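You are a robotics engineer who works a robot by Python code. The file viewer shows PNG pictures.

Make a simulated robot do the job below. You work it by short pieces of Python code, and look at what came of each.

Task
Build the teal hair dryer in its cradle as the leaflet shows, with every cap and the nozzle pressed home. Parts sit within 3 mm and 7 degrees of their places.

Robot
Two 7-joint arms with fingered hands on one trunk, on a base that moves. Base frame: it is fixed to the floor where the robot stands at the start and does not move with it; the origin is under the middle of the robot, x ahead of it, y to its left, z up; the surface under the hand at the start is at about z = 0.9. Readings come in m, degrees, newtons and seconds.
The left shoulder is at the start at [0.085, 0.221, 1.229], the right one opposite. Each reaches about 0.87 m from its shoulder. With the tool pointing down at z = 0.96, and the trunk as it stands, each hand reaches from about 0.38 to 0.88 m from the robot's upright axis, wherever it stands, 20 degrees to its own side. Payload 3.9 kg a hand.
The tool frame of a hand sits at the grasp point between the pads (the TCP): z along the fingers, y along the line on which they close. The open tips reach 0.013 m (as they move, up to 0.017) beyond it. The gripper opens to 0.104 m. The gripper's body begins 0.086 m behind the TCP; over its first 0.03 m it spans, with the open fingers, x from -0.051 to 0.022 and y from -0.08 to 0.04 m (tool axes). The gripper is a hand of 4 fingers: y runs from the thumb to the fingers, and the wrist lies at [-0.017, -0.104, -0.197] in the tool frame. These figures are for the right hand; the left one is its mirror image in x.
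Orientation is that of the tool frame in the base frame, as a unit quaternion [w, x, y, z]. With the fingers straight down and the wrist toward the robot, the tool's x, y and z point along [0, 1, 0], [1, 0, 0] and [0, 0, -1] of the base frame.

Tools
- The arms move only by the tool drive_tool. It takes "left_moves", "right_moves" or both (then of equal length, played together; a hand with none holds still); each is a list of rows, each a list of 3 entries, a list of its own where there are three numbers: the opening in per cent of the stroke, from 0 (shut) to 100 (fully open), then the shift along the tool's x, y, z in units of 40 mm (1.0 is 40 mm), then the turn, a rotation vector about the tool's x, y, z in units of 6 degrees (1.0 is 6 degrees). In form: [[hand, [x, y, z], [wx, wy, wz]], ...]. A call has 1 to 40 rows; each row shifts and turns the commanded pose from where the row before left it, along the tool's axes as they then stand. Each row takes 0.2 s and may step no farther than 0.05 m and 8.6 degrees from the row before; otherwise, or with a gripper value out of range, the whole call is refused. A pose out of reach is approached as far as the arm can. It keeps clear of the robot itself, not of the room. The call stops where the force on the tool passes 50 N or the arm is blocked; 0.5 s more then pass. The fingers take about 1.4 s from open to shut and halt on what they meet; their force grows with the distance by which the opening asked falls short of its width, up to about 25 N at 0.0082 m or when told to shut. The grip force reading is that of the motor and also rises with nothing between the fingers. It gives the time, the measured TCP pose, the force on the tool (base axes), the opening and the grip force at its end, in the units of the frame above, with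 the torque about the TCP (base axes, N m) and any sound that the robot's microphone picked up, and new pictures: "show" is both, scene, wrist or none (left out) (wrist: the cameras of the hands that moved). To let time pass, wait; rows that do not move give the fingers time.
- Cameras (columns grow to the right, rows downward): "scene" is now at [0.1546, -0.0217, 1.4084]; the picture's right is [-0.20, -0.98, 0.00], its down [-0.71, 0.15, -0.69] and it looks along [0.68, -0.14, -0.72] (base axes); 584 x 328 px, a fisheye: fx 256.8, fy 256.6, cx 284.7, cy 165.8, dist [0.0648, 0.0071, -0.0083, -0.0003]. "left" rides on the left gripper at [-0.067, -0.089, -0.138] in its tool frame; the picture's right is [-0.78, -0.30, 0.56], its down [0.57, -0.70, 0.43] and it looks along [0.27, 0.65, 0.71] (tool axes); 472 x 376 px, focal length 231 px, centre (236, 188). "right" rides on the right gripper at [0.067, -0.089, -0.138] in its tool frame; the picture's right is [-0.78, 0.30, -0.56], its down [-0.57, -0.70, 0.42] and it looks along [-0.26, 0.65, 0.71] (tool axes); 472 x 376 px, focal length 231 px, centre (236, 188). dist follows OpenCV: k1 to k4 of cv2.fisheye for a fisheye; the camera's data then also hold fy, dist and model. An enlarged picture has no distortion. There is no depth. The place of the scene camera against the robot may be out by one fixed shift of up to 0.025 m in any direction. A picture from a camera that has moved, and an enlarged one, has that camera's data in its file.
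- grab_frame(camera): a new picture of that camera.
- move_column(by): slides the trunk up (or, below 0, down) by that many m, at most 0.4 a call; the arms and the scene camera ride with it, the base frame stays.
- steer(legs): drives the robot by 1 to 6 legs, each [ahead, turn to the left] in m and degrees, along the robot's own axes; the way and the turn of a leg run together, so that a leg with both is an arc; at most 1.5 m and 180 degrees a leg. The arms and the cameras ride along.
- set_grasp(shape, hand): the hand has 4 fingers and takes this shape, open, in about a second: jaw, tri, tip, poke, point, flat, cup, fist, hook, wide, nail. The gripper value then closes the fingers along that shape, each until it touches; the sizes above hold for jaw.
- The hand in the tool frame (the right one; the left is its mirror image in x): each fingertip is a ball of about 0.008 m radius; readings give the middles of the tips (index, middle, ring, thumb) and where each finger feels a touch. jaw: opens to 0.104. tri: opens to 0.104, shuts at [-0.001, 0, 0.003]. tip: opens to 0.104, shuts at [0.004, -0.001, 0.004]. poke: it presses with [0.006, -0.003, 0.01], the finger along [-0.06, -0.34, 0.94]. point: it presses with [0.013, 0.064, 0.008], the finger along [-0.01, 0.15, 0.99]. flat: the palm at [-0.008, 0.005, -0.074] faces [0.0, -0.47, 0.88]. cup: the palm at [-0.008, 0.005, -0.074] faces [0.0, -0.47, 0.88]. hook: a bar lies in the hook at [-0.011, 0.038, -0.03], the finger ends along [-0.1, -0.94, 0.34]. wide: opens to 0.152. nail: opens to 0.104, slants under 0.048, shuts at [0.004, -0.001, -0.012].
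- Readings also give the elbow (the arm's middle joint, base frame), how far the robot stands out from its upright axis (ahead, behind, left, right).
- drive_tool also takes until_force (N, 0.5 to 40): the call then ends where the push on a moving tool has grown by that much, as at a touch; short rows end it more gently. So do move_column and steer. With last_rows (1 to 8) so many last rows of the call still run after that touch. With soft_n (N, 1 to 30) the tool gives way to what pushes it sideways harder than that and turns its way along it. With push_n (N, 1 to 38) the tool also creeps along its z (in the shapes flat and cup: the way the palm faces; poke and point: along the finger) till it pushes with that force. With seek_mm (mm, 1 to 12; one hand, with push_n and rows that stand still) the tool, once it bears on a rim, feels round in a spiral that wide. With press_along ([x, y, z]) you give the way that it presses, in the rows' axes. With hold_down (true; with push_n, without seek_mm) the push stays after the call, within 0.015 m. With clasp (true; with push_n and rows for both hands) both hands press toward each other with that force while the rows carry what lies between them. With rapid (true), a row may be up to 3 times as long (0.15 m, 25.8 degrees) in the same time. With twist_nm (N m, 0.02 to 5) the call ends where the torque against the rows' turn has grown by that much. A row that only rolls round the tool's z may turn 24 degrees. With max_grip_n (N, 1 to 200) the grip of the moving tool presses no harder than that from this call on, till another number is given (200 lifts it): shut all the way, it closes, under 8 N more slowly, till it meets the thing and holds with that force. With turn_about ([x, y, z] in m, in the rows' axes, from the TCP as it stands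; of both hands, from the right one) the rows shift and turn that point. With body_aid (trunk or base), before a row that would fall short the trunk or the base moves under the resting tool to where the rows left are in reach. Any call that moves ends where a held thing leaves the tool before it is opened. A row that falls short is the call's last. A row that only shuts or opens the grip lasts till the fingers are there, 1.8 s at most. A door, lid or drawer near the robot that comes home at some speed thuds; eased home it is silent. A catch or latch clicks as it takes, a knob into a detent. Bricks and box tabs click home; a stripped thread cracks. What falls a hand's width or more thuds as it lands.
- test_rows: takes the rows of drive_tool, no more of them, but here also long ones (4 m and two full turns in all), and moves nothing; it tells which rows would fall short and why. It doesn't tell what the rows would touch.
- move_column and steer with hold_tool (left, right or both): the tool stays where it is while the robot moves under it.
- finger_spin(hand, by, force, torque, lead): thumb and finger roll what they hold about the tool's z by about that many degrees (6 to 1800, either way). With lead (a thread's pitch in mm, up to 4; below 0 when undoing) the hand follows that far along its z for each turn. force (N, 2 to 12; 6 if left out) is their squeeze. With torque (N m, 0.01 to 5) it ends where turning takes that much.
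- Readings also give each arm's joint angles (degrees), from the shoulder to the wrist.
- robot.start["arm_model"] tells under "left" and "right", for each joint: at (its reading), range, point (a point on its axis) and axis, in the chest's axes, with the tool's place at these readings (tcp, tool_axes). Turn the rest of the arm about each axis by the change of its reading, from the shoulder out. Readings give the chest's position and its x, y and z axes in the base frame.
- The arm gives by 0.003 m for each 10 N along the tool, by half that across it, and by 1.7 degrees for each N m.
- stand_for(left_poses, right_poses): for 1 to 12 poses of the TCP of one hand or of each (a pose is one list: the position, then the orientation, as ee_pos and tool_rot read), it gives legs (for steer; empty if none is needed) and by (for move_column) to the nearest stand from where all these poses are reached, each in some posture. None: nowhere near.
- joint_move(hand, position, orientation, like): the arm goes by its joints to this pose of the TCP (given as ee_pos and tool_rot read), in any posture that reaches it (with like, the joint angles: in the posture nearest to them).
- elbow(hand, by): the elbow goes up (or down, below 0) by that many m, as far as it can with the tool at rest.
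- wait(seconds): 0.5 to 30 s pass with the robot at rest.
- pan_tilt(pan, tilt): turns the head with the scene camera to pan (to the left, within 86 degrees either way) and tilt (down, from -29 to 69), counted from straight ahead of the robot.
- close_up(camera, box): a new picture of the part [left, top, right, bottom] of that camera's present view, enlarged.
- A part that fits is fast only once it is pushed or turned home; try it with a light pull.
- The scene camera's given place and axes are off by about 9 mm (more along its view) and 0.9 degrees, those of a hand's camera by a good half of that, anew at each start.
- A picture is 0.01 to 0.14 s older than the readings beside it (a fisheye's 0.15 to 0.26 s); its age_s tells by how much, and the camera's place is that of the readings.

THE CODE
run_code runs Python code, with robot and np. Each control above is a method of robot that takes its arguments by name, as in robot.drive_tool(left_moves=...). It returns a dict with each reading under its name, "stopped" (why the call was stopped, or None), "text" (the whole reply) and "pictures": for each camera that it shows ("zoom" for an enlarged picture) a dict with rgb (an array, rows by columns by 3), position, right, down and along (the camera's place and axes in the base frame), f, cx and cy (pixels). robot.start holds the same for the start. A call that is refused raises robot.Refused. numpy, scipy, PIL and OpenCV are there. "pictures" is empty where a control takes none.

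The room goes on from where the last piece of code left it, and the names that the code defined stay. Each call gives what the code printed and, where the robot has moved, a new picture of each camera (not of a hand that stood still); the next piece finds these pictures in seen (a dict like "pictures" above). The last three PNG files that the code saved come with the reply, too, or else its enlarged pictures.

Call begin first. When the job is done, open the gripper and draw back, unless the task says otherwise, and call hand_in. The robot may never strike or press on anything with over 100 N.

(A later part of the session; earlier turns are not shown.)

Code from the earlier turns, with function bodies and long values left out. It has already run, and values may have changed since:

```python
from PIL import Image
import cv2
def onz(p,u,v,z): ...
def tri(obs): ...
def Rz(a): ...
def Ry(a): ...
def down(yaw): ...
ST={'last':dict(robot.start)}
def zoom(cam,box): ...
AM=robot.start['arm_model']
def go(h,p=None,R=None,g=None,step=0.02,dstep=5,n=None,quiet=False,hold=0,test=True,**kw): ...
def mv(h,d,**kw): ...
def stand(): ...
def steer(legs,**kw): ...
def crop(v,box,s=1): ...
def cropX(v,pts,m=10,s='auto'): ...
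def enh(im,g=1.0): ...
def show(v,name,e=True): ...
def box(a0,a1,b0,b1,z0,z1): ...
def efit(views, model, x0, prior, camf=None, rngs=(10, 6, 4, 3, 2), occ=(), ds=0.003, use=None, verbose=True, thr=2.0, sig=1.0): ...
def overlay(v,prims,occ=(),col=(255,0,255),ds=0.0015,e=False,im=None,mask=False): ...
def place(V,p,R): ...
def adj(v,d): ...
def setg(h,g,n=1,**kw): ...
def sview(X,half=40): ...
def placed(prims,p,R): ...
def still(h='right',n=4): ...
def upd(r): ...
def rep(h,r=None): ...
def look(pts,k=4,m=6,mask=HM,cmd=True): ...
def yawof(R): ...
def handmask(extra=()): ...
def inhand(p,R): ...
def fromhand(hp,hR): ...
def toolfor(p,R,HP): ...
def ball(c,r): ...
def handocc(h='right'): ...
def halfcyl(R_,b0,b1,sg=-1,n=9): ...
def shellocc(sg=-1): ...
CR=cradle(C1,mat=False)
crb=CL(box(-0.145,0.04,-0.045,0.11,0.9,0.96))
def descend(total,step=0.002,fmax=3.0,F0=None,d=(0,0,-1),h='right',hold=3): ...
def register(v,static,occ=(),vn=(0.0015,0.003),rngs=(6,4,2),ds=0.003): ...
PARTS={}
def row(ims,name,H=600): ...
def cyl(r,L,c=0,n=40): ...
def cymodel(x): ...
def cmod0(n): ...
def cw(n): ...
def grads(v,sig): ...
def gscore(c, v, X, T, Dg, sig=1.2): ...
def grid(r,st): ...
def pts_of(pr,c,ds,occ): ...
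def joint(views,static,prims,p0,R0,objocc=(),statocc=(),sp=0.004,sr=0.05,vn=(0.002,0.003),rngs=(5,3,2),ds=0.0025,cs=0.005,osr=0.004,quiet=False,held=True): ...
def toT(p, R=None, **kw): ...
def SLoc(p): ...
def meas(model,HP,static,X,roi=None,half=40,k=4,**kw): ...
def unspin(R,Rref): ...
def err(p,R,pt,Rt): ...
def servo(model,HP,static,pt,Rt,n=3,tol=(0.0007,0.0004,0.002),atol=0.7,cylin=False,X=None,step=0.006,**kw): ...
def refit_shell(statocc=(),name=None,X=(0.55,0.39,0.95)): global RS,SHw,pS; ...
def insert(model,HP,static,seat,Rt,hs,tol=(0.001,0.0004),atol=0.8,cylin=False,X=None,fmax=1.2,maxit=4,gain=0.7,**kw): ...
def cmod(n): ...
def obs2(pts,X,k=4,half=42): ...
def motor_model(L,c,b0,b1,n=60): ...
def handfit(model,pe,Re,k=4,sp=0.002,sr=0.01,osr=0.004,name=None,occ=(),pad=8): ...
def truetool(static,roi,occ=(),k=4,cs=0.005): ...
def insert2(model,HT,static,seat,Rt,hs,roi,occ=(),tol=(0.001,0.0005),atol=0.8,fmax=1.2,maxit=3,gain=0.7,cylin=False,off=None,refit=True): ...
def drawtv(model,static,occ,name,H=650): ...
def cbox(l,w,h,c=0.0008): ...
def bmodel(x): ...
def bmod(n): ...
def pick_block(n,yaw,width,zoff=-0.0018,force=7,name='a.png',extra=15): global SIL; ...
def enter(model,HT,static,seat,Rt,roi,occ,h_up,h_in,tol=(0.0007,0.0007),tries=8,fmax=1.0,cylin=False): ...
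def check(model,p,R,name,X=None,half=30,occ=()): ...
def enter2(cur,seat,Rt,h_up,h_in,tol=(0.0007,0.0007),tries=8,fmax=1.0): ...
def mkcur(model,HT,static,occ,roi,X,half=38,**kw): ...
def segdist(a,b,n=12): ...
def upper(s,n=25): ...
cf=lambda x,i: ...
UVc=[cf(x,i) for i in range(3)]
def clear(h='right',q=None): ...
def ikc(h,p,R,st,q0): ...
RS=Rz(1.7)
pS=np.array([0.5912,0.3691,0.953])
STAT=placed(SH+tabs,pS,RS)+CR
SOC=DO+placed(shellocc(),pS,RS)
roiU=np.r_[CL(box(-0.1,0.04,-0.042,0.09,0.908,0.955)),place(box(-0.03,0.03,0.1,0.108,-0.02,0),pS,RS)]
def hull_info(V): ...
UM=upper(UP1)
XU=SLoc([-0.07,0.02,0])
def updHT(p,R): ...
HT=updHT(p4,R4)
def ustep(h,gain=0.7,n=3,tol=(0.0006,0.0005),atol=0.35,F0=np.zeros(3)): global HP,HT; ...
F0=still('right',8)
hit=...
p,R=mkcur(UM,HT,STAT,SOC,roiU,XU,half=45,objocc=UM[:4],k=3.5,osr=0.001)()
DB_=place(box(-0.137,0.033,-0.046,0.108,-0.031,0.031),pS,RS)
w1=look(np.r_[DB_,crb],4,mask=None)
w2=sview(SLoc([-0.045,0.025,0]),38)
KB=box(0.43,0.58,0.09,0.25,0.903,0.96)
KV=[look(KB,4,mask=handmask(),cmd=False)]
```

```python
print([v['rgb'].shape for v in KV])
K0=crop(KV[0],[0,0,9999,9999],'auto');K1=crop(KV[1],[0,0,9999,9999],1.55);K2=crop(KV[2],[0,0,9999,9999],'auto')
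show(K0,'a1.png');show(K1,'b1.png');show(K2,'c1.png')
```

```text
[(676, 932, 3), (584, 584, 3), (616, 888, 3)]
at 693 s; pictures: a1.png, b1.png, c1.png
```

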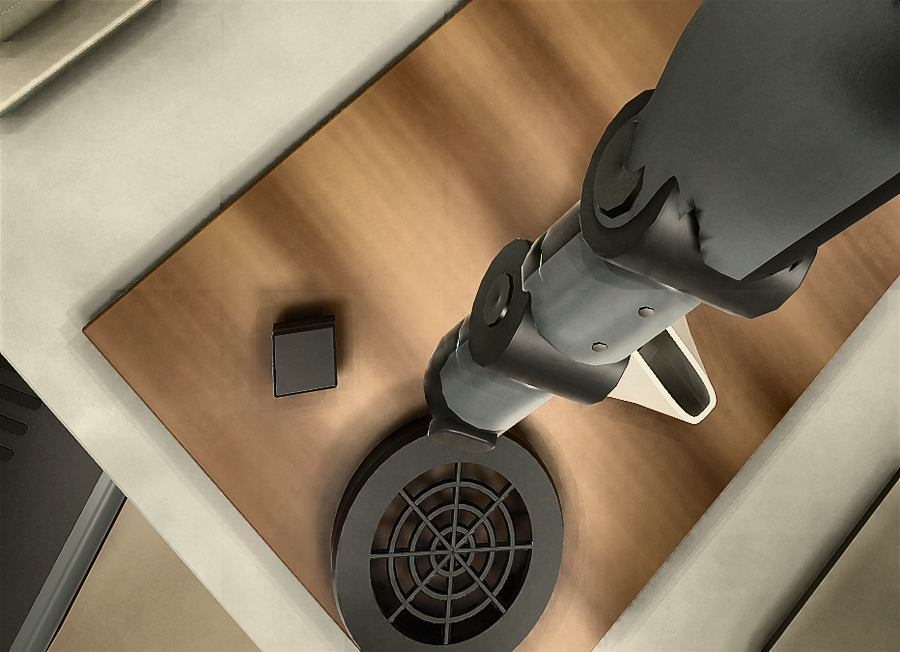

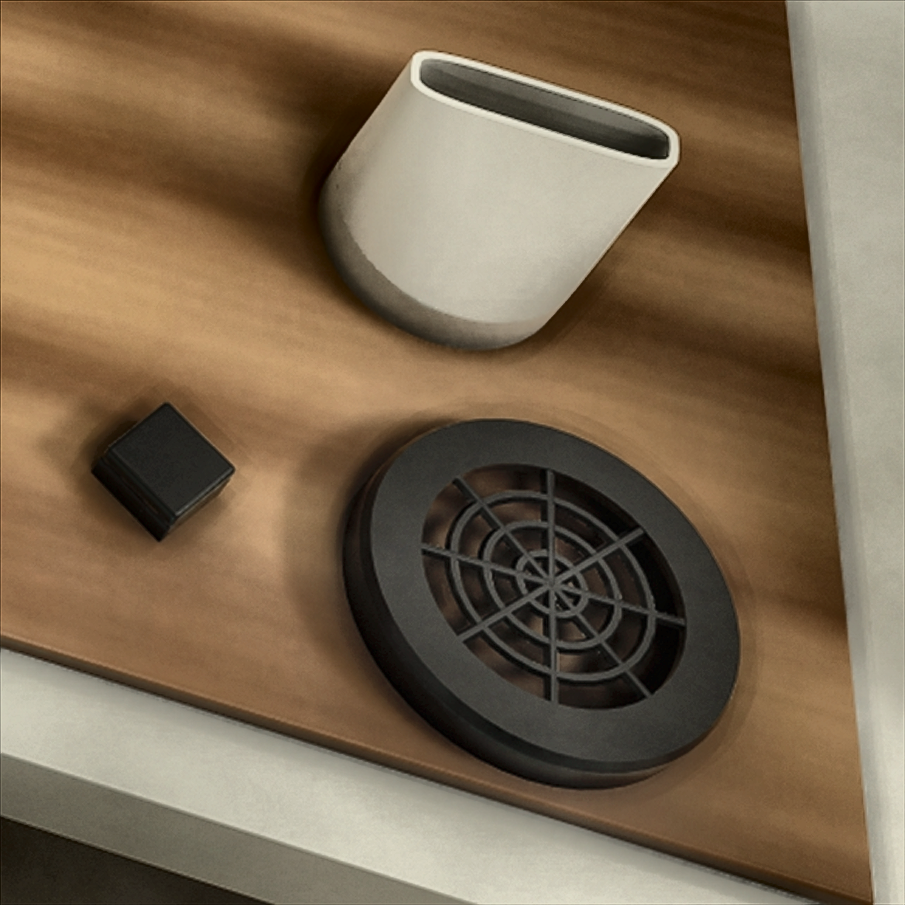

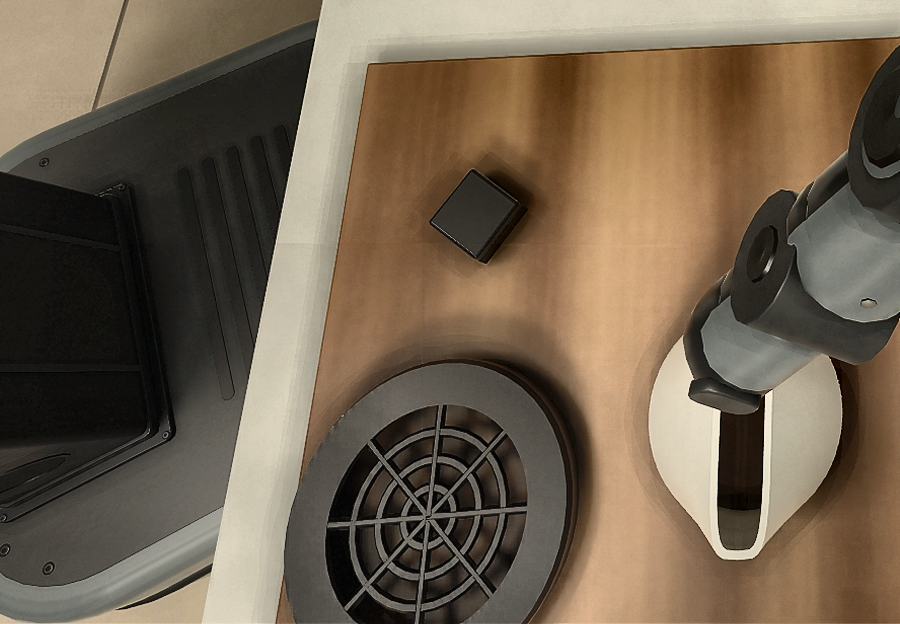

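```python
Xk=np.array([tri([(K0,*a),(K1,*b),(K2,*c_)])[0] for a,b,c_ in [((273,335),(106,449),(472,168)),((334,326),(165,403),(519,203)),((337,388),(234,468),(476,258)),((275,397),(168,513),(430,222))]]);print(Xk)
Xc,e=tri([(K0,452,548),(K1,551,583),(K2,429,517)]);print(Xc,e)
Xn,e=tri([(K0,706,414),(K1,679,149),(K2,738,558)]);print(Xn,e);Xn2=onz(K1,413,68,Xn[2]);print(Xn2,np.linalg.norm(Xn-Xn2))
def rings(prof,n=48): return np.array([[r_*np.cos(t),r_*np.sin(t),z] for t in np.arange(n)*2*np.pi/n for r_,z in prof])
def nozzle(R_,h0,H,A,Bb,n=48,pw=4):
    t=np.arange(n)*2*np.pi/n;se=np.stack([A*np.sign(np.cos(t))*abs(np.cos(t))**(2/pw),Bb*np.sign(np.sin(t))*abs(np.sin(t))**(2/pw),np.full(n,H)],1)
    return np.r_[rings([(R_,0),(R_,h0)],n),se]
def kmodel(x):
    z0=x[0]
    return [place(cbox(x[4],x[5],x[6],0.0005),[x[1],x[2],z0+x[6]/2],Rz(np.degrees(x[3]))),place(rings([(x[9],0),(x[9],x[10])]),[x[7],x[8],z0],np.eye(3)),place(nozzle(*x[14:19]),[x[11],x[12],z0],Rz(np.degrees(x[13])))]
e1=Xk[1]-Xk[0]+Xk[2]-Xk[3];dn=Xn2-Xn
x0=np.r_[0.9035,Xk.mean(0)[:2],np.arctan2(e1[1],e1[0]),0.017,0.017,Xk[:,2].mean()-0.9035,Xc[:2],0.034,0.012,((Xn+Xn2)/2)[:2],np.arctan2(dn[1],dn[0]),0.025,0.012,Xn[2]-0.9035,0.025,0.0065]
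KW=KV+[UVc[1],UVc[2]];x0=np.r_[x0,np.zeros(6*len(KW))];sg=np.r_[0.0003,[0.002]*2,0.05,[0.002]*3,[0.002]*4,0.002,0.002,0.05,[0.002]*5,np.tile([0.001]*3+[0.002]*3,len(KW))]
SIL={0,1,2};cf=lambda x,i:adj(KW[i],x[19+6*i:25+6*i])
x,sd=efit(KW,lambda x,i:kmodel(x),x0,lambda x:(x-x0)/sg,cf,rngs=(12,8,5,3,2),ds=0.0015)
print((x[:19]*1000).round(2),np.degrees(x[[3,13]]));xk=x.copy();SIL=set()
row([overlay(cropX(cf(x,i),np.concatenate(kmodel(x))),kmodel(x),e=True) for i in(1,2)],'a.png',650)
```

```text
[[0.4742 0.2248 0.9156]
 [0.4884 0.2149 0.9153]
 [0.4787 0.2007 0.9159]
 [0.4647 0.2111 0.9154]]
[0.4756 0.1421 0.9159] [0.0005833436481314221, 0.0004876492552078837, 0.001035390684453465]
[0.5523 0.1361 0.9584] [0.0003791037838644403, 0.0005449840950685364, 0.000725623652550911]
[0.5542 0.1866 0.9584] 0.050534656900157925
n [176, 320, 234, 252, 155] med [0.34, 0.22, 0.42, 0.23, 0.12]
[ 903.43  476.31  212.62 -610.25   17.81   17.75   12.11  475.31  141.86   34.23   11.38  553.32  160.91 1529.99   25.21   12.12   54.56   25.33
    6.11] [-34.9649  87.6619]
at 693 s; pictures: a.png
```

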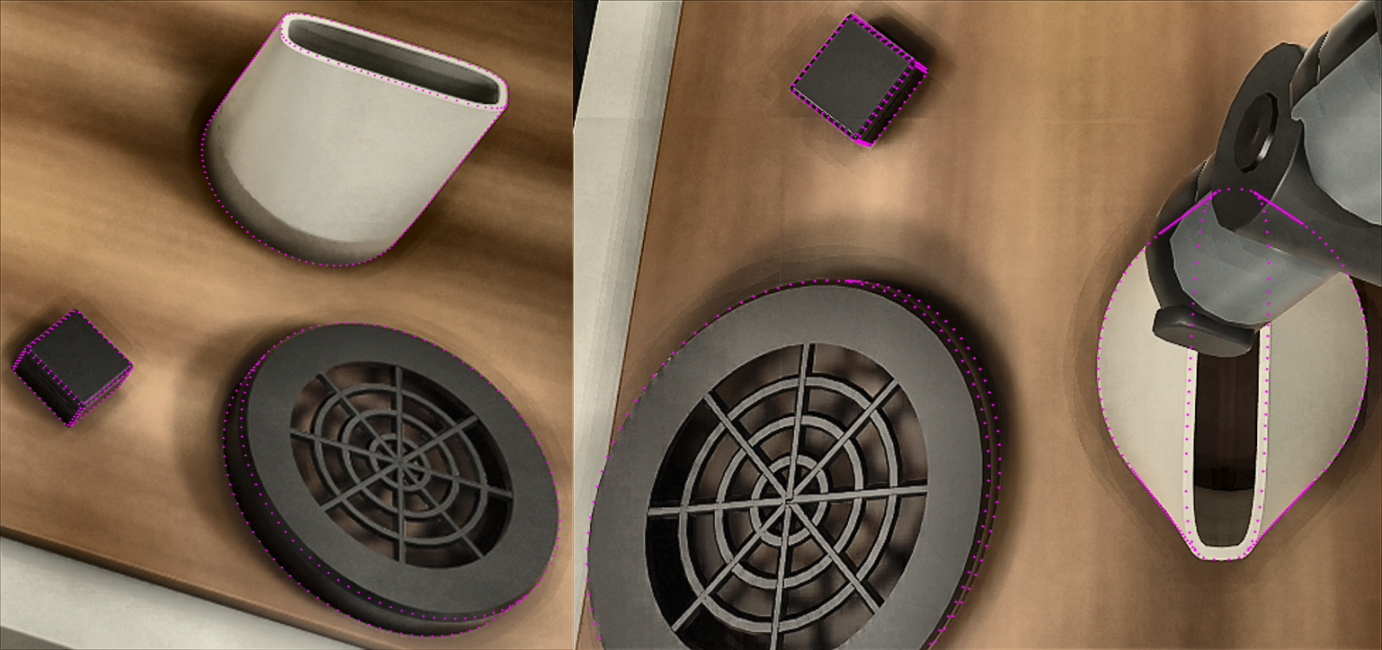

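```python
PARTS['knob']=dict(p=np.array([xk[1],xk[2],xk[0]+xk[6]/2]),R=Rz(np.degrees(xk[3])),dim=tuple(xk[4:7]))
pCap=np.array([xk[7],xk[8],xk[0]]);pNoz=np.array([xk[11],xk[12],xk[0]]);yNoz=np.degrees(xk[13])
def tilt(yaw,t): return down(yaw)@Ry(t)     # t>0: tool z swings toward tool x
print(tilt(90,-40)[:,2],tilt(0,50)[:,2],tilt(-90,45)[:,2],tilt(0,-45)[:,2])
TG={'knobpick':('right',[0.476,0.213,0.917],down(42.6)),'knobhi':('right',[0.476,0.213,1.0],down(42.6)),'knobput':('right',[0.536,0.368,0.985],down(79)),
'cappick':('right',[0.475,0.142,0.915],tilt(80,-40)),'caphi':('right',[0.475,0.142,1.0],tilt(80,-40)),'capin':('right',[0.5926,0.32,0.953],tilt(1.7,50)),'cappre':('right',[0.5926,0.29,0.99],tilt(1.7,50)),
'nozpick':('left',[0.553,0.161,0.925],tilt(-92.3,45)),'nozhi':('left',[0.553,0.161,1.02],tilt(-92.3,45)),'nozin':('left',[0.587,0.485,0.953],tilt(1.7,-45)),'nozpre':('left',[0.587,0.52,1.0],tilt(1.7,-45))}
Q0={'right':[50,70,-50,115,50,-70,50],'left':[48,47,-8,119,50,-90,40]}
for st in [(-0.08,0.15,10,1.223),(-0.1,0.1,15,1.223),(-0.08,0.2,5,1.223),(-0.08,0.12,20,1.15)]:
    print(st)
    for k,(h,p,R) in TG.items():
        q,e,c,pts=ikc(h,np.array(p),R,st,Q0[h]);print('  ',k,q.round(0),round(e,3),'leaf',round(c,3),'elb',pts[3].round(2),'wr',pts[5].round(2))
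```

```text
[ 0.6428 -0.     -0.766 ] [ 0.      0.766  -0.6428] [ 0.7071  0.     -0.7071] [ 0.     -0.7071 -0.7071]
(-0.08, 0.15, 10, 1.223)
   knobpick [ 48.  50. -63. 114.  39. -60.  45.] 0.0 leaf 0.157 elb [ 0.27 -0.19  1.11] wr [0.41 0.13 1.11]
   knobhi [ 57.  55. -61. 120.  51. -65.  46.] 0.0 leaf 0.188 elb [ 0.29 -0.2   1.16] wr [0.41 0.13 1.2 ]
   knobput [ 77.  25. -68.  72.  87. -54. -11.] 0.0 leaf 0.184 elb [ 0.33 -0.03  1.19] wr [0.53 0.26 1.18]
   cappick [ 40.  66. -72. 125.   8. -42.  15.] 0.0 leaf 0.149 elb [ 0.22 -0.26  1.14] wr [0.35 0.06 1.08]
   caphi [ 47.  72. -66. 134.  24. -48.  10.] 0.0 leaf 0.19 elb [ 0.23 -0.27  1.18] wr [0.35 0.06 1.16]
   capin [ 45.  31. -54.  86.  28. -34.  93.] 0.0 leaf 0.11 elb [ 0.27 -0.11  1.06] wr [0.49 0.16 1.07]
   cappre [ 44.  36. -49.  94.  34. -39.  89.] 0.0 leaf 0.109 elb [ 0.27 -0.14  1.07] wr [0.49 0.13 1.1 ]
   nozpick [ 49.  30. -61.  96.  46. -37. -46.] 0.0 leaf 0.213 elb [0.17 0.51 1.07] wr [0.43 0.27 1.08]
   nozhi [ 53.  31. -52. 102.  51. -49. -46.] 0.0 leaf 0.234 elb [0.19 0.51 1.09] wr [0.43 0.27 1.17]
   nozin [ 39.  28.  -2.  67.  70. -69.   8.] 0.0 leaf 0.568 elb [0.14 0.53 1.05] wr [0.48 0.63 1.08]
   nozpre [ 43.  32.   1.  65.  71. -74.   8.] 0.0 leaf 0.603 elb [0.15 0.54 1.07] wr [0.48 0.67 1.13]
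(-0.1, 0.1, 15, 1.223)
   knobpick [ 49.  48. -63. 109.  39. -60.  47.] 0.0 leaf 0.157 elb [ 0.28 -0.2   1.11] wr [0.41 0.13 1.11]
   knobhi [ 60.  54. -63. 115.  50. -65.  49.] 0.0 leaf 0.188 elb [ 0.3  -0.2   1.17] wr [0.41 0.13 1.2 ]
   knobput [ 80.  22. -68.  61.  89. -53. -13.] 0.0 leaf 0.19 elb [ 0.32 -0.02  1.2 ] wr [0.53 0.26 1.18]
   cappick [ 43.  63. -72. 122.   8. -45.  18.] 0.0 leaf 0.149 elb [ 0.25 -0.27  1.13] wr [0.35 0.06 1.08]
   caphi [ 49.  69. -66. 130.  23. -51.  14.] 0.0 leaf 0.19 elb [ 0.26 -0.28  1.18] wr [0.35 0.06 1.16]
   capin [ 45.  27. -50.  80.  26. -35.  92.] 0.0 leaf 0.11 elb [ 0.27 -0.11  1.05] wr [0.49 0.16 1.07]
   cappre [ 44.  33. -47.  88.  31. -40.  91.] 0.0 leaf 0.108 elb [ 0.27 -0.14  1.07] wr [0.49 0.13 1.1 ]
   nozpick [ 51.  26. -57.  88.  59. -38. -62.] 0.0 leaf 0.213 elb [0.13 0.46 1.07] wr [0.43 0.27 1.08]
   nozhi [ 56.  28. -50.  95.  61. -49. -58.] 0.0 leaf 0.234 elb [0.15 0.47 1.1 ] wr [0.43 0.27 1.17]
   nozin [ 67.  27. -14.  21.  87. -65. -15.] 0.0 leaf 0.559 elb [0.18 0.47 1.16] wr [0.48 0.63 1.08]
   nozpre [ 70.  31. -18.  21.  91. -68. -14.] 0.003 leaf 0.587 elb [0.17 0.48 1.19] wr [0.47 0.66 1.13]
(-0.08, 0.2, 5, 1.223)
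   knobpick [ 48.  51. -63. 115.  43. -57.  39.] 0.0 leaf 0.157 elb [ 0.24 -0.18  1.12] wr [0.41 0.13 1.11]
   knobhi [ 56.  55. -59. 120.  54. -63.  39.] 0.0 leaf 0.188 elb [ 0.25 -0.18  1.16] wr [0.41 0.13 1.2 ]
   knobput [ 80.  27. -72.  74.  93. -52. -15.] 0.0 leaf 0.195 elb [ 0.32 -0.02  1.21] wr [0.53 0.26 1.18]
   cappick [ 41.  68. -71. 125.  12. -36.  10.] 0.0 leaf 0.149 elb [ 0.18 -0.24  1.15] wr [0.35 0.06 1.08]
   caphi [ 47.  75. -65. 134.  28. -42.   4.] 0.0 leaf 0.19 elb [ 0.19 -0.25  1.19] wr [0.35 0.06 1.16]
   capin [ 46.  32. -55.  87.  36. -33.  86.] 0.0 leaf 0.117 elb [ 0.25 -0.1   1.06] wr [0.49 0.16 1.07]
   cappre [ 45.  37. -50.  94.  41. -37.  83.] 0.0 leaf 0.112 elb [ 0.25 -0.12  1.08] wr [0.49 0.13 1.1 ]
   nozpick [ 49.  30. -63.  96.  37. -37. -35.] 0.0 leaf 0.213 elb [0.2  0.54 1.07] wr [0.43 0.27 1.08]
   nozhi [ 53.  31. -55. 103.  44. -49. -37.] 0.0 leaf 0.234 elb [0.22 0.54 1.1 ] wr [0.43 0.27 1.17]
   nozin [ 30.  30.  -1.  80.  67. -67.  16.] 0.0 leaf 0.568 elb [0.14 0.57 1.02] wr [0.48 0.63 1.08]
   nozpre [ 33.  33.   3.  79.  69. -73.  17.] 0.0 leaf 0.605 elb [0.15 0.58 1.04] wr [0.48 0.67 1.13]
(-0.08, 0.12, 20, 1.15)
   knobpick [ 47.  63. -54. 125.  46. -66.  51.] 0.0 leaf 0.157 elb [ 0.31 -0.21  1.08] wr [0.41 0.13 1.11]
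   knobhi [ 55.  65. -47. 127.  58. -74.  49.] 0.0 leaf 0.188 elb [ 0.33 -0.2   1.12] wr [0.41 0.13 1.2 ]
   knobput [ 73.  36. -55.  82.  80. -64.  -3.] 0.0 leaf 0.15 elb [ 0.37 -0.04  1.12] wr [0.53 0.26 1.18]
   cappick [ 35.  80. -59. 138.  17. -49.  18.] 0.0 leaf 0.149 elb [ 0.26 -0.28  1.11] wr [0.35 0.06 1.08]
   caphi [ 25.  67. -29. 142.  35. -68.  -3.] 0.0 leaf 0.19 elb [ 0.26 -0.26  1.05] wr [0.35 0.06 1.16]
   capin [ 40.  40. -42.  99.  29. -47.  95.] 0.0 leaf 0.093 elb [ 0.31 -0.13  0.99] wr [0.49 0.16 1.07]
   cappre [ 41.  48. -40. 105.  35. -48.  96.] 0.0 leaf 0.098 elb [ 0.31 -0.16  1.02] wr [0.49 0.13 1.1 ]
   nozpick [ 56.  20. -54.  92.  57. -48. -57.] 0.0 leaf 0.213 elb [0.15 0.47 1.01] wr [0.43 0.27 1.08]
   nozhi [ 62.  19. -46.  95.  60. -58. -55.] 0.0 leaf 0.234 elb [0.17 0.47 1.04] wr [0.43 0.27 1.17]
   nozin [ 59.  22.  -6.  50.  71. -73.   5.] 0.0 leaf 0.561 elb [0.15 0.5  1.05] wr [0.48 0.63 1.08]
   nozpre [ 67.  25.  -4.  41.  73. -77.   2.] 0.0 leaf 0.583 elb [0.17 0.51 1.09] wr [0.48 0.67 1.13]
at 693 s; pictures: none, as the robot has not moved
```

```python
import inspect
s=robot.grab_frame(camera='scene')['pictures']['scene']
Image.fromarray(cv2.resize(s['rgb'],None,fx=2.5,fy=2.5,interpolation=cv2.INTER_CUBIC)).save('a.png')
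v=sview(np.array([0.53,0.25,0.93]),75)
show(v,'b.png')
print(xk, PARTS['knob'], len(CR), len(UM), len(STAT), SIL)
print(robot.start['text'][:3000])
```

```text
[ 0.9034  0.4763  0.2126 -0.6103  0.0178  0.0177  0.0121  0.4753  0.1419  0.0342  0.0114  0.5533  0.1609  1.53    0.0252  0.0121  0.0546  0.0253
  0.0061 -0.0001  0.0006  0.0011 -0.0004  0.0001  0.0005  0.0005 -0.0003 -0.0001 -0.0002  0.0015 -0.0009  0.0004  0.0005 -0.0004  0.      0.0007
  0.0004 -0.0006 -0.0005  0.0002  0.0004  0.0006 -0.0002 -0.0001 -0.0001  0.     -0.0002  0.0004 -0.0004] {'p': array([0.4763, 0.2126, 0.9095]), 'R': array([[ 0.8195,  0.5731,  0.    ],
       [-0.5731,  0.8195, -0.    ],
       [-0.    ,  0.    ,  1.    ]]), 'dim': (np.float64(0.017814052334041597), np.float64(0.017747586593914764), np.float64(0.012109408516524953))} 10 8 64 set()
clock: 0.0
left_ee_pos: [0.5591, 0.2378, 1.2148]
left_tool_rot: [0.0, 0.707, 0.708, -0.001]
left_contact_force: [-0.4, 0.1, 0.4]
left_moment: [0.02, 0.02, 0.01]
left_width: 0.1035
left_finger_force: 0.1
left_shape: jaw
left_fingertips: [[-0.0122, 0.0588, 0.0032], [0.0108, 0.0594, 0.0034], [0.0352, 0.0599, -0.0001], [0.0002, -0.0603, 0.0012]]
left_joint angles: [48.7, 47.0, -7.6, 119.3, 50.3, -115.1, 40.8]
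left_elbow: [0.2953, 0.398, 1.1318]
right_ee_pos: [0.5391, -0.2805, 1.2114]
right_tool_rot: [0.0, 0.708, 0.707, 0.0]
right_contact_force: [0.1, 1.3, 0.7]
right_moment: [-0.01, 0.02, 0.02]
right_width: 0.1037
right_finger_force: 0.2
right_shape: jaw
right_fingertips: [[0.012, 0.0586, 0.0036], [-0.0111, 0.0596, 0.004], [-0.0355, 0.0593, -0.0001], [0.0002, -0.0601, 0.0012]]
right_joint angles: [44.9, 85.1, -15.1, 124.6, 78.3, -87.7, 48.5]
right_elbow: [0.1863, -0.4915, 1.2471]
trunk travel left (down, up): [-0.675, 0.265]
robot x, y, heading: [-0.0009, 0.0001, 0.3]
stands out: [0.636, 0.242, 0.476, 0.564]
chest position: [-0.0001, 0.0006, 1.2217]
chest axes: [[1.0, 0.0, -0.0002], [0.0, 1.0, 0.0], [0.0002, 0.0, 1.0]]
head pan, tilt: [-11.8, 46.2]
at 693 s; pictures: a.png, b.png
```

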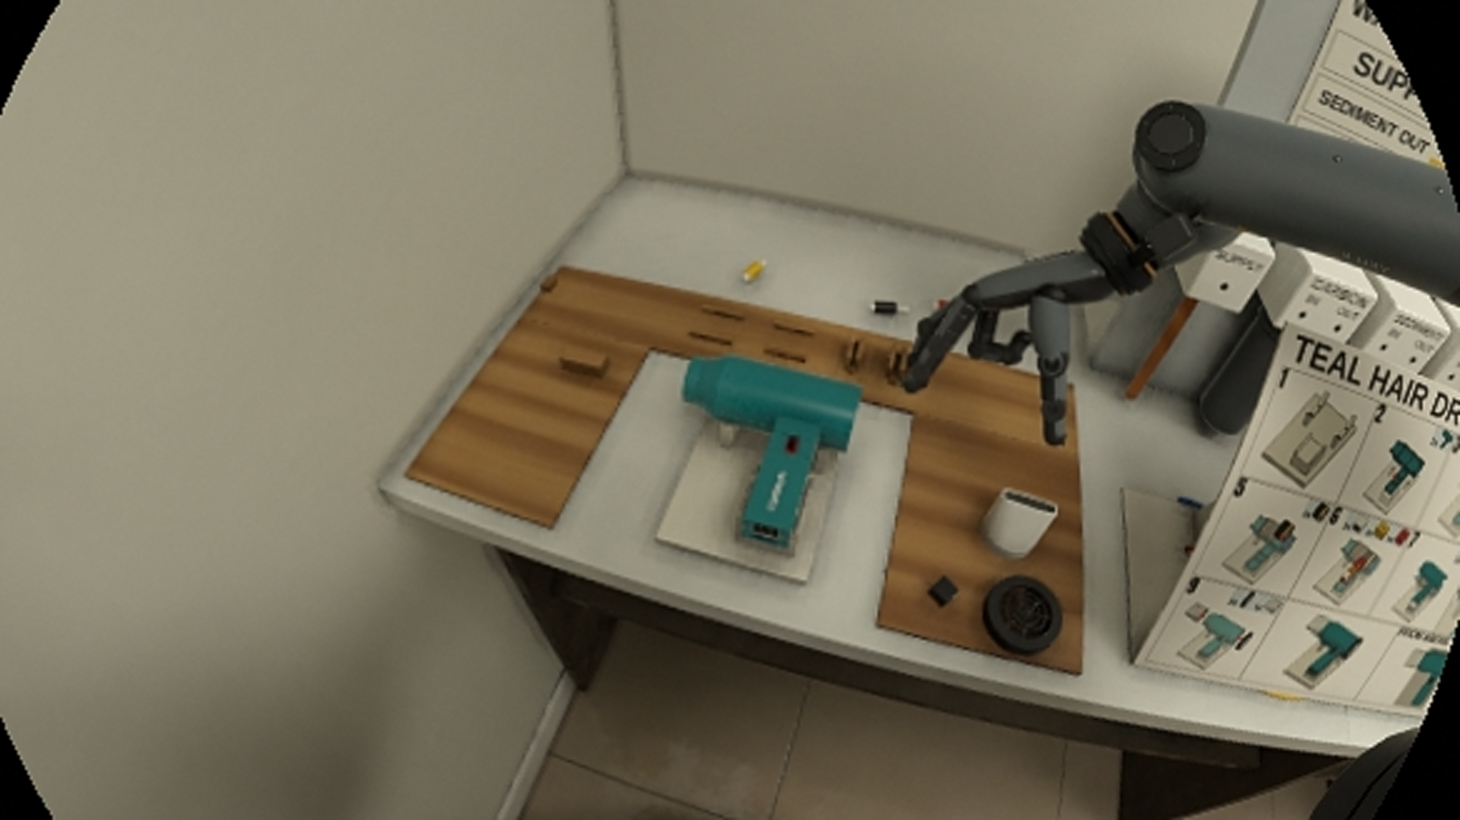

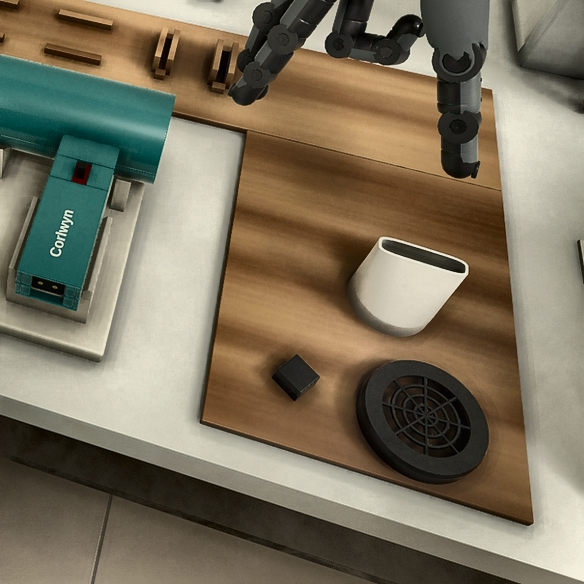

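```python
stem=SLoc([-0.055,0,0.018])
v1=sview(stem,14);v2=sview(PARTS['knob']['p'],14);v3=sview(pCap+[0,0,0.006],22)
row([enh(v1['rgb']),enh(v2['rgb']),enh(v3['rgb'])],'a.png',580)
z=zoom('scene',[455,225,515,275]);z2=zoom('scene',[500,235,560,285])
row([z['rgb'],z2['rgb']],'b.png',580)
print(stem)
```

```text
[0.5362 0.3675 0.971 ]
at 693 s; pictures: a.png, b.png
```

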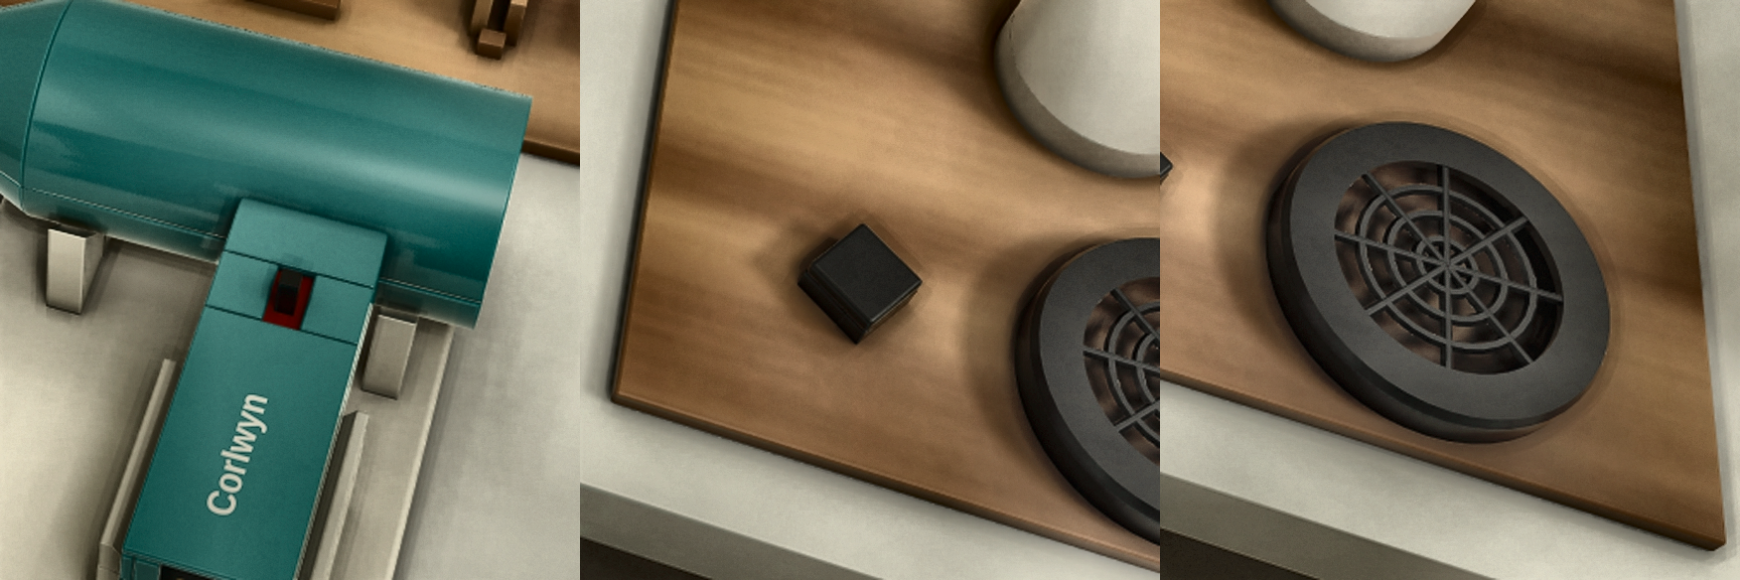

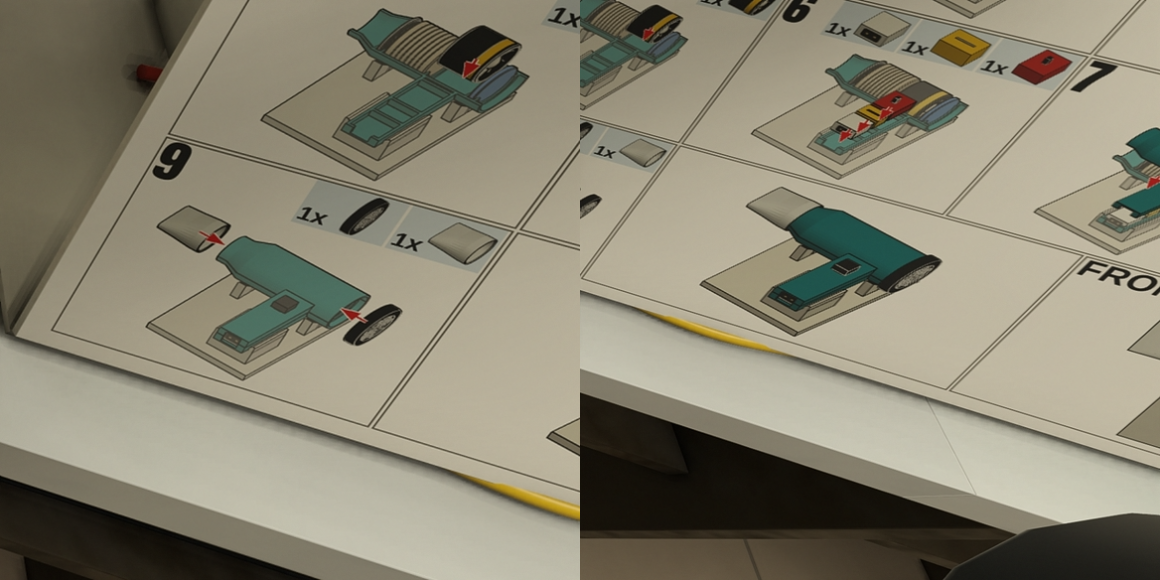

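```python
q0=ST['last']['right_joint angles'];st=stand();print(st,q0)
for nm,p,R in [('pick',PARTS['knob']['p']+[0,0,0.008],down(42.6)),('pick132',PARTS['knob']['p']+[0,0,0.008],down(132.6)),('above',PARTS['knob']['p']+[0,0,0.08],down(42.6)),('place79',stem+[0,0,0.012],down(79.3)),('place-11',stem+[0,0,0.012],down(-10.7))]:
    q,e,c,pts=ikc('right',p,R,st,q0);print(nm,q.round(),round(e,4),'leaf %.3f'%c,'elbow',pts[3].round(2),'wrist',pts[5].round(2))
print(AM['right']['range'])
print(ST['last']['right_fingertips'])
```

```text
(np.float64(0.05584629962697293), np.float64(0.26569653896498985), np.float64(25.356057781377064), np.float64(1.2226)) [107.0, 96.8, -114.2, 115.4, 138.2, -53.9, -14.8]
pick [  88.  111. -146.  143.  -22.  -23.  102.] 0.0217 leaf 0.129 elbow [ 0.35 -0.15  1.3 ] wrist [0.42 0.11 1.09]
pick132 [  94.   97. -115.  132.  131.  -47.  -84.] 0.0 leaf 0.092 elbow [ 0.42 -0.1   1.32] wrist [0.56 0.15 1.11]
above [ 127.  113. -146.  143.   82.  -40.   28.] 0.0564 leaf 0.121 elbow [ 0.35 -0.14  1.31] wrist [0.53 0.13 1.19]
place79 [  91.   85. -105.  136.   70.  -29.   26.] 0.0 leaf 0.155 elbow [ 0.46 -0.06  1.31] wrist [0.53 0.26 1.18]
place-11 [ 100.   61. -109.  137.   58.  -86.  138.] 0.0 leaf 0.196 elbow [0.5  0.06 1.33] wrist [0.43 0.37 1.18]
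[[-66.0, 170.0], [-23.0, 147.0], [-147.0, 147.0], [2.0, 144.0], [-164.0, 164.0], [-115.0, 115.0], [-172.0, 172.0]]
[[0.0118, 0.056, 0.0029], [-0.0116, 0.0603, 0.0048], [-0.0299, -0.007, -0.0547], [0.0003, -0.0614, 0.0005]]
at 693 s; pictures: none, as the robot has not moved
```

```python
upd(robot.set_grasp(shape='tip',hand='right'));print(ST['last']['right_fingertips'])
go('right',[0.56,0.30,1.05],down(75),quiet=True)
go('right',stem+[0.0,0,0.04],down(79.3),hold=2);clear()
v=look(np.array([stem+[dx,dy,0] for dx in(-0.025,0.025) for dy in(-0.025,0.025)]),6,mask=None)
show(crop(v,[0,0,9999,9999],'auto'),'a.png');vst1=v
```

```text
[[0.0118, 0.056, 0.0029], [-0.011, -0.0033, -0.0444], [-0.0299, -0.007, -0.0547], [0.0003, -0.0614, 0.0005]]
right p [0.5348 0.368  1.0107] err [-1.4  0.5 -0.3] F [-0.   0.7 -0.4] w 0.1019 gf 0.1 elb [ 0.45 -0.05  1.35] leaf 0.25  
 clearance: forearm 0.179 upper 0.249 [108.0, 85.0, -118.0, 137.0, 79.0, -26.0, 23.0]
at 697 s; pictures: scene, right, a.png
```

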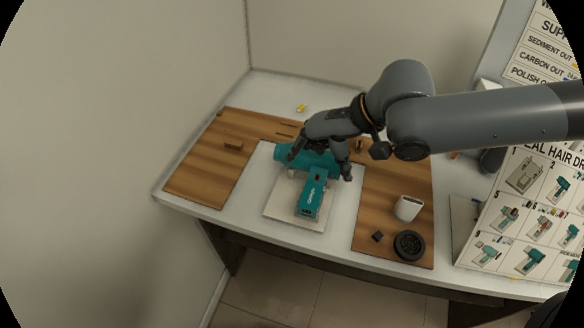

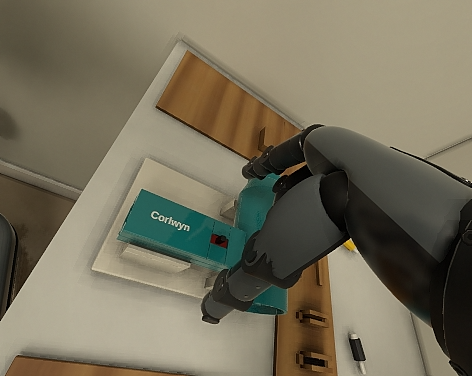

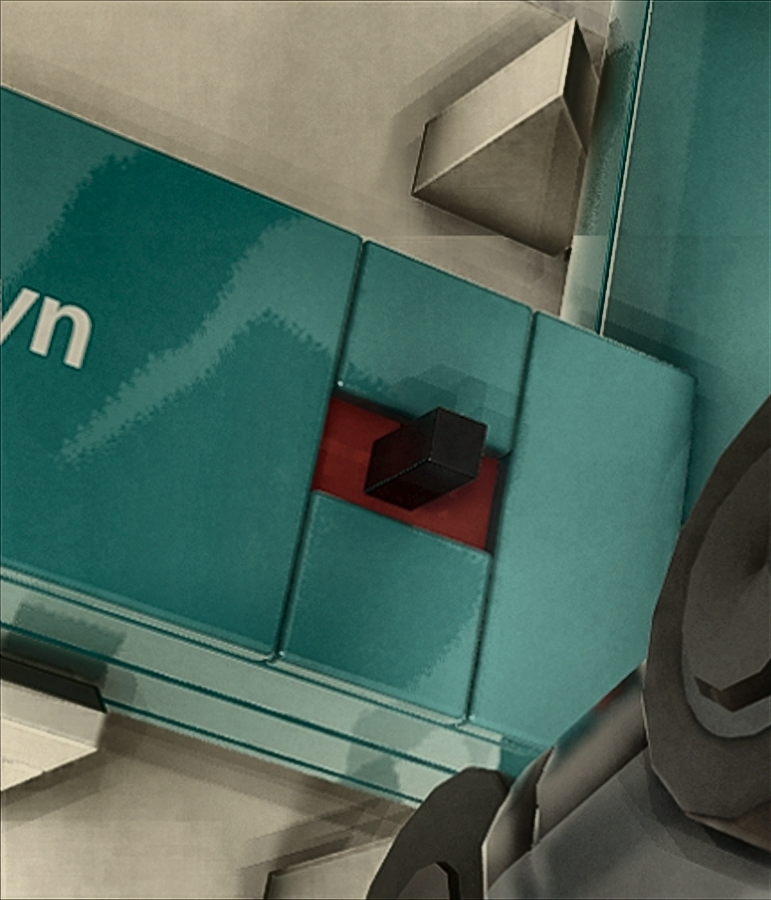

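```python
for V in UM: print(len(V),V.min(0),V.max(0))
HR=np.array([SLoc([a,b,z]) for a in(-0.14,0.0) for b in(-0.05,0.07) for z in(-0.045,0.02)])
vA=look(HR,5,mask=None);vS=sview(SLoc([-0.05,0.01,0]),36)
UMw=placed(UM,pS,RS)
im1=overlay(crop(vA,[0,0,9999,9999],'auto'),UMw+CR,handocc()[:-1],e=True);im2=overlay(crop(vS,[0,0,9999,9999],'auto'),UMw+CR,handocc(),e=True)
row([im1,im2],'a.png',850)
```

```text
50 [-0.031 -0.045  0.   ] [0.031  0.0754 0.031 ]
50 [-0.031   0.0754  0.    ] [0.031  0.0961 0.031 ]
50 [-0.022   0.0961  0.    ] [0.022  0.1079 0.022 ]
9 [-0.1348 -0.0188  0.    ] [-0.0277  0.0188  0.0139]
2 [-0.0641 -0.0047  0.0139] [-0.0641  0.0047  0.0139]
2 [-0.046  -0.0047  0.0139] [-0.046   0.0047  0.0139]
2 [-0.0641 -0.0047  0.0139] [-0.046  -0.0047  0.0139]
2 [-0.0641  0.0047  0.0139] [-0.046   0.0047  0.0139]
at 697 s; pictures: a.png
```

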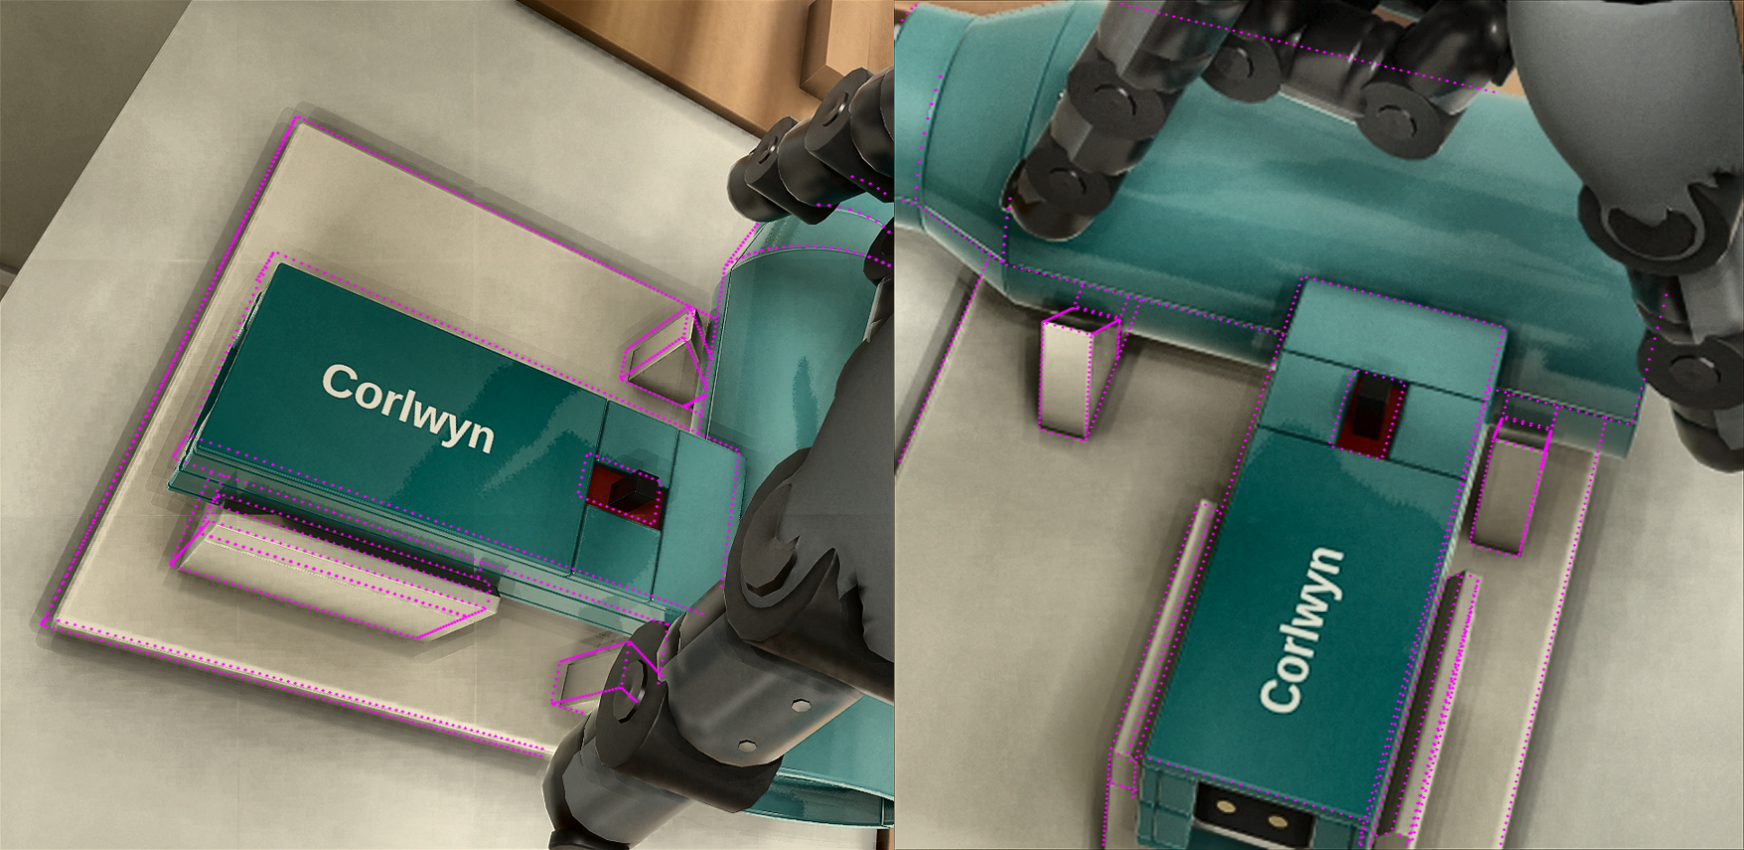

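```python
SIL=set()
def ln(p,q): return np.array([p,q],float)
UM2=UM[:4]+[ln([a,-0.0185,0.01395],[a,0.0185,0.01395]) for a in(-0.0641,-0.046)]+UM[6:8]
DOC=shellocc(1)+shellocc(-1)
pD,RD,dr=joint([vA,vS],CR,UM2,pS,RS,objocc=shellocc(1)+shellocc(-1),held=False,osr=0.001,sp=0.002,sr=0.01)
vA2,vS2=ST['vv']
def stemm(x): return [place(box(x[0]-x[2]/2,x[0]+x[2]/2,x[1]-x[3]/2,x[1]+x[3]/2,x[5],x[4]),pD,RD)]
x0=np.array([-0.055,0,0.005,0.005,0.0207,0.0115])
xs,sd=efit([vA2,vS2],lambda x,i:stemm(x),x0,lambda x:(x-x0)/0.002,rngs=(5,3,2),ds=0.0006,occ=[place(box(-0.1348,-0.0641,-0.019,0.019,0.012,0.0139),pD,RD),place(box(-0.07,-0.03,-0.019,-0.0047,0.012,0.0139),pD,RD)])
print(xs.round(5),sd.round(5))
P=np.array([stem+[dx,dy,0] for dx in(-0.015,0.015) for dy in(-0.015,0.015)])
row([overlay(cropX(v,P),stemm(xs)+placed(UM2,pD,RD),e=True,ds=0.001) for v in(vA2,vS2)],'a.png',800)
```

```text
[('0s', 468, 523, 0.51), ('0o', 544, 591, 0.35), ('1s', 371, 384, 0.48), ('1o', 585, 648, 0.49)] cam [[-0.2, 0.1, -1.6, 0.2, 0.3, -0.1], [-0.5, 1.0, -1.0, -0.0, -0.1, -0.1]]
 pose [0.5921 0.369  0.9522] [ 0.33 -0.35  1.81] sd [0.07 0.07 0.16] [0.08 0.09 0.03]
 tool-cmd [-0.8  0.6 -1.7] read-cmd [-1.4  0.5 -0.3] fk-cmd [-0.5 -0.1 -1.1]
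n [98, 91] med [0.17, 0.38]
[-0.0551  0.0003  0.0047  0.0049  0.0215  0.0103] [0.0001 0.0001 0.0001 0.0001 0.0002 0.0002]
at 697 s; pictures: a.png
```

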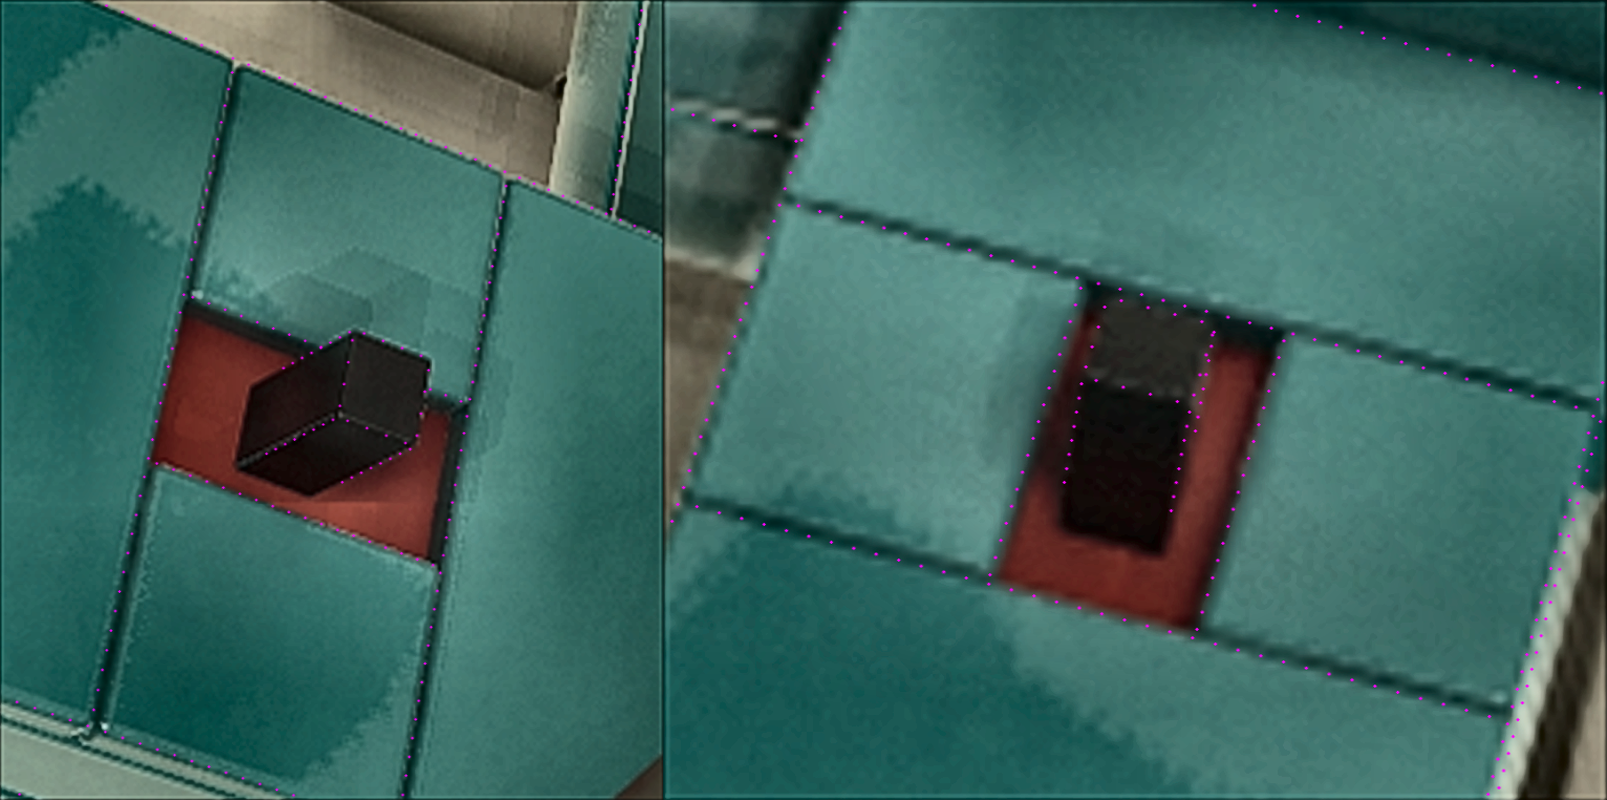

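```python
STEM=xs.copy()
go('right',[0.55,0.34,1.09],down(79.3),quiet=True);clear()
st=stand();tgt=np.array([-0.08,0.16]);d=tgt-np.array(st[:2]);hd=np.degrees(np.arctan2(-d[1],-d[0]));print(hd,np.linalg.norm(d))
r=steer([[0,float(hd-st[2])],[-float(np.linalg.norm(d)),0]])
print(r['text'][-600:])
```

```text
clearance: forearm 0.211 upper 0.284 [118.0, 95.0, -112.0, 137.0, 106.0, -38.0, 4.0]
37.42009060511047 0.172337786844505
[-0.0829  0.1595 37.2399  1.2204] None [0.534, 0.242, 0.355, 0.545] [0.0357, 0.1762, -1.1]
-0.01, 0.04]
right_width: 0.1019
right_finger_force: 0.0
right_shape: tip
right_fingertips: [[0.0118, 0.056, 0.0029], [-0.0115, -0.0029, -0.0451], [-0.0299, -0.007, -0.0547], [0.0003, -0.0614, 0.0005]]
right_joint angles: [118.3, 94.7, -111.7, 136.7, 105.3, -38.3, 4.3]
right_elbow: [0.1997, -0.2952, 1.3622]
trunk travel left (down, up): [-0.674, 0.266]
robot x, y, heading: [0.0357, 0.1762, -1.1]
stands out: [0.534, 0.242, 0.355, 0.545]
chest position: [0.0338, 0.1766, 1.2204]
chest axes: [[0.9998, -0.0185, 0.0013], [0.0185, 0.9998, -0.0001], [-0.0013, 0.0001, 1.0]]
head pan, tilt: [-6.0, 50.0]
at 701 s; pictures: scene, right, left
```

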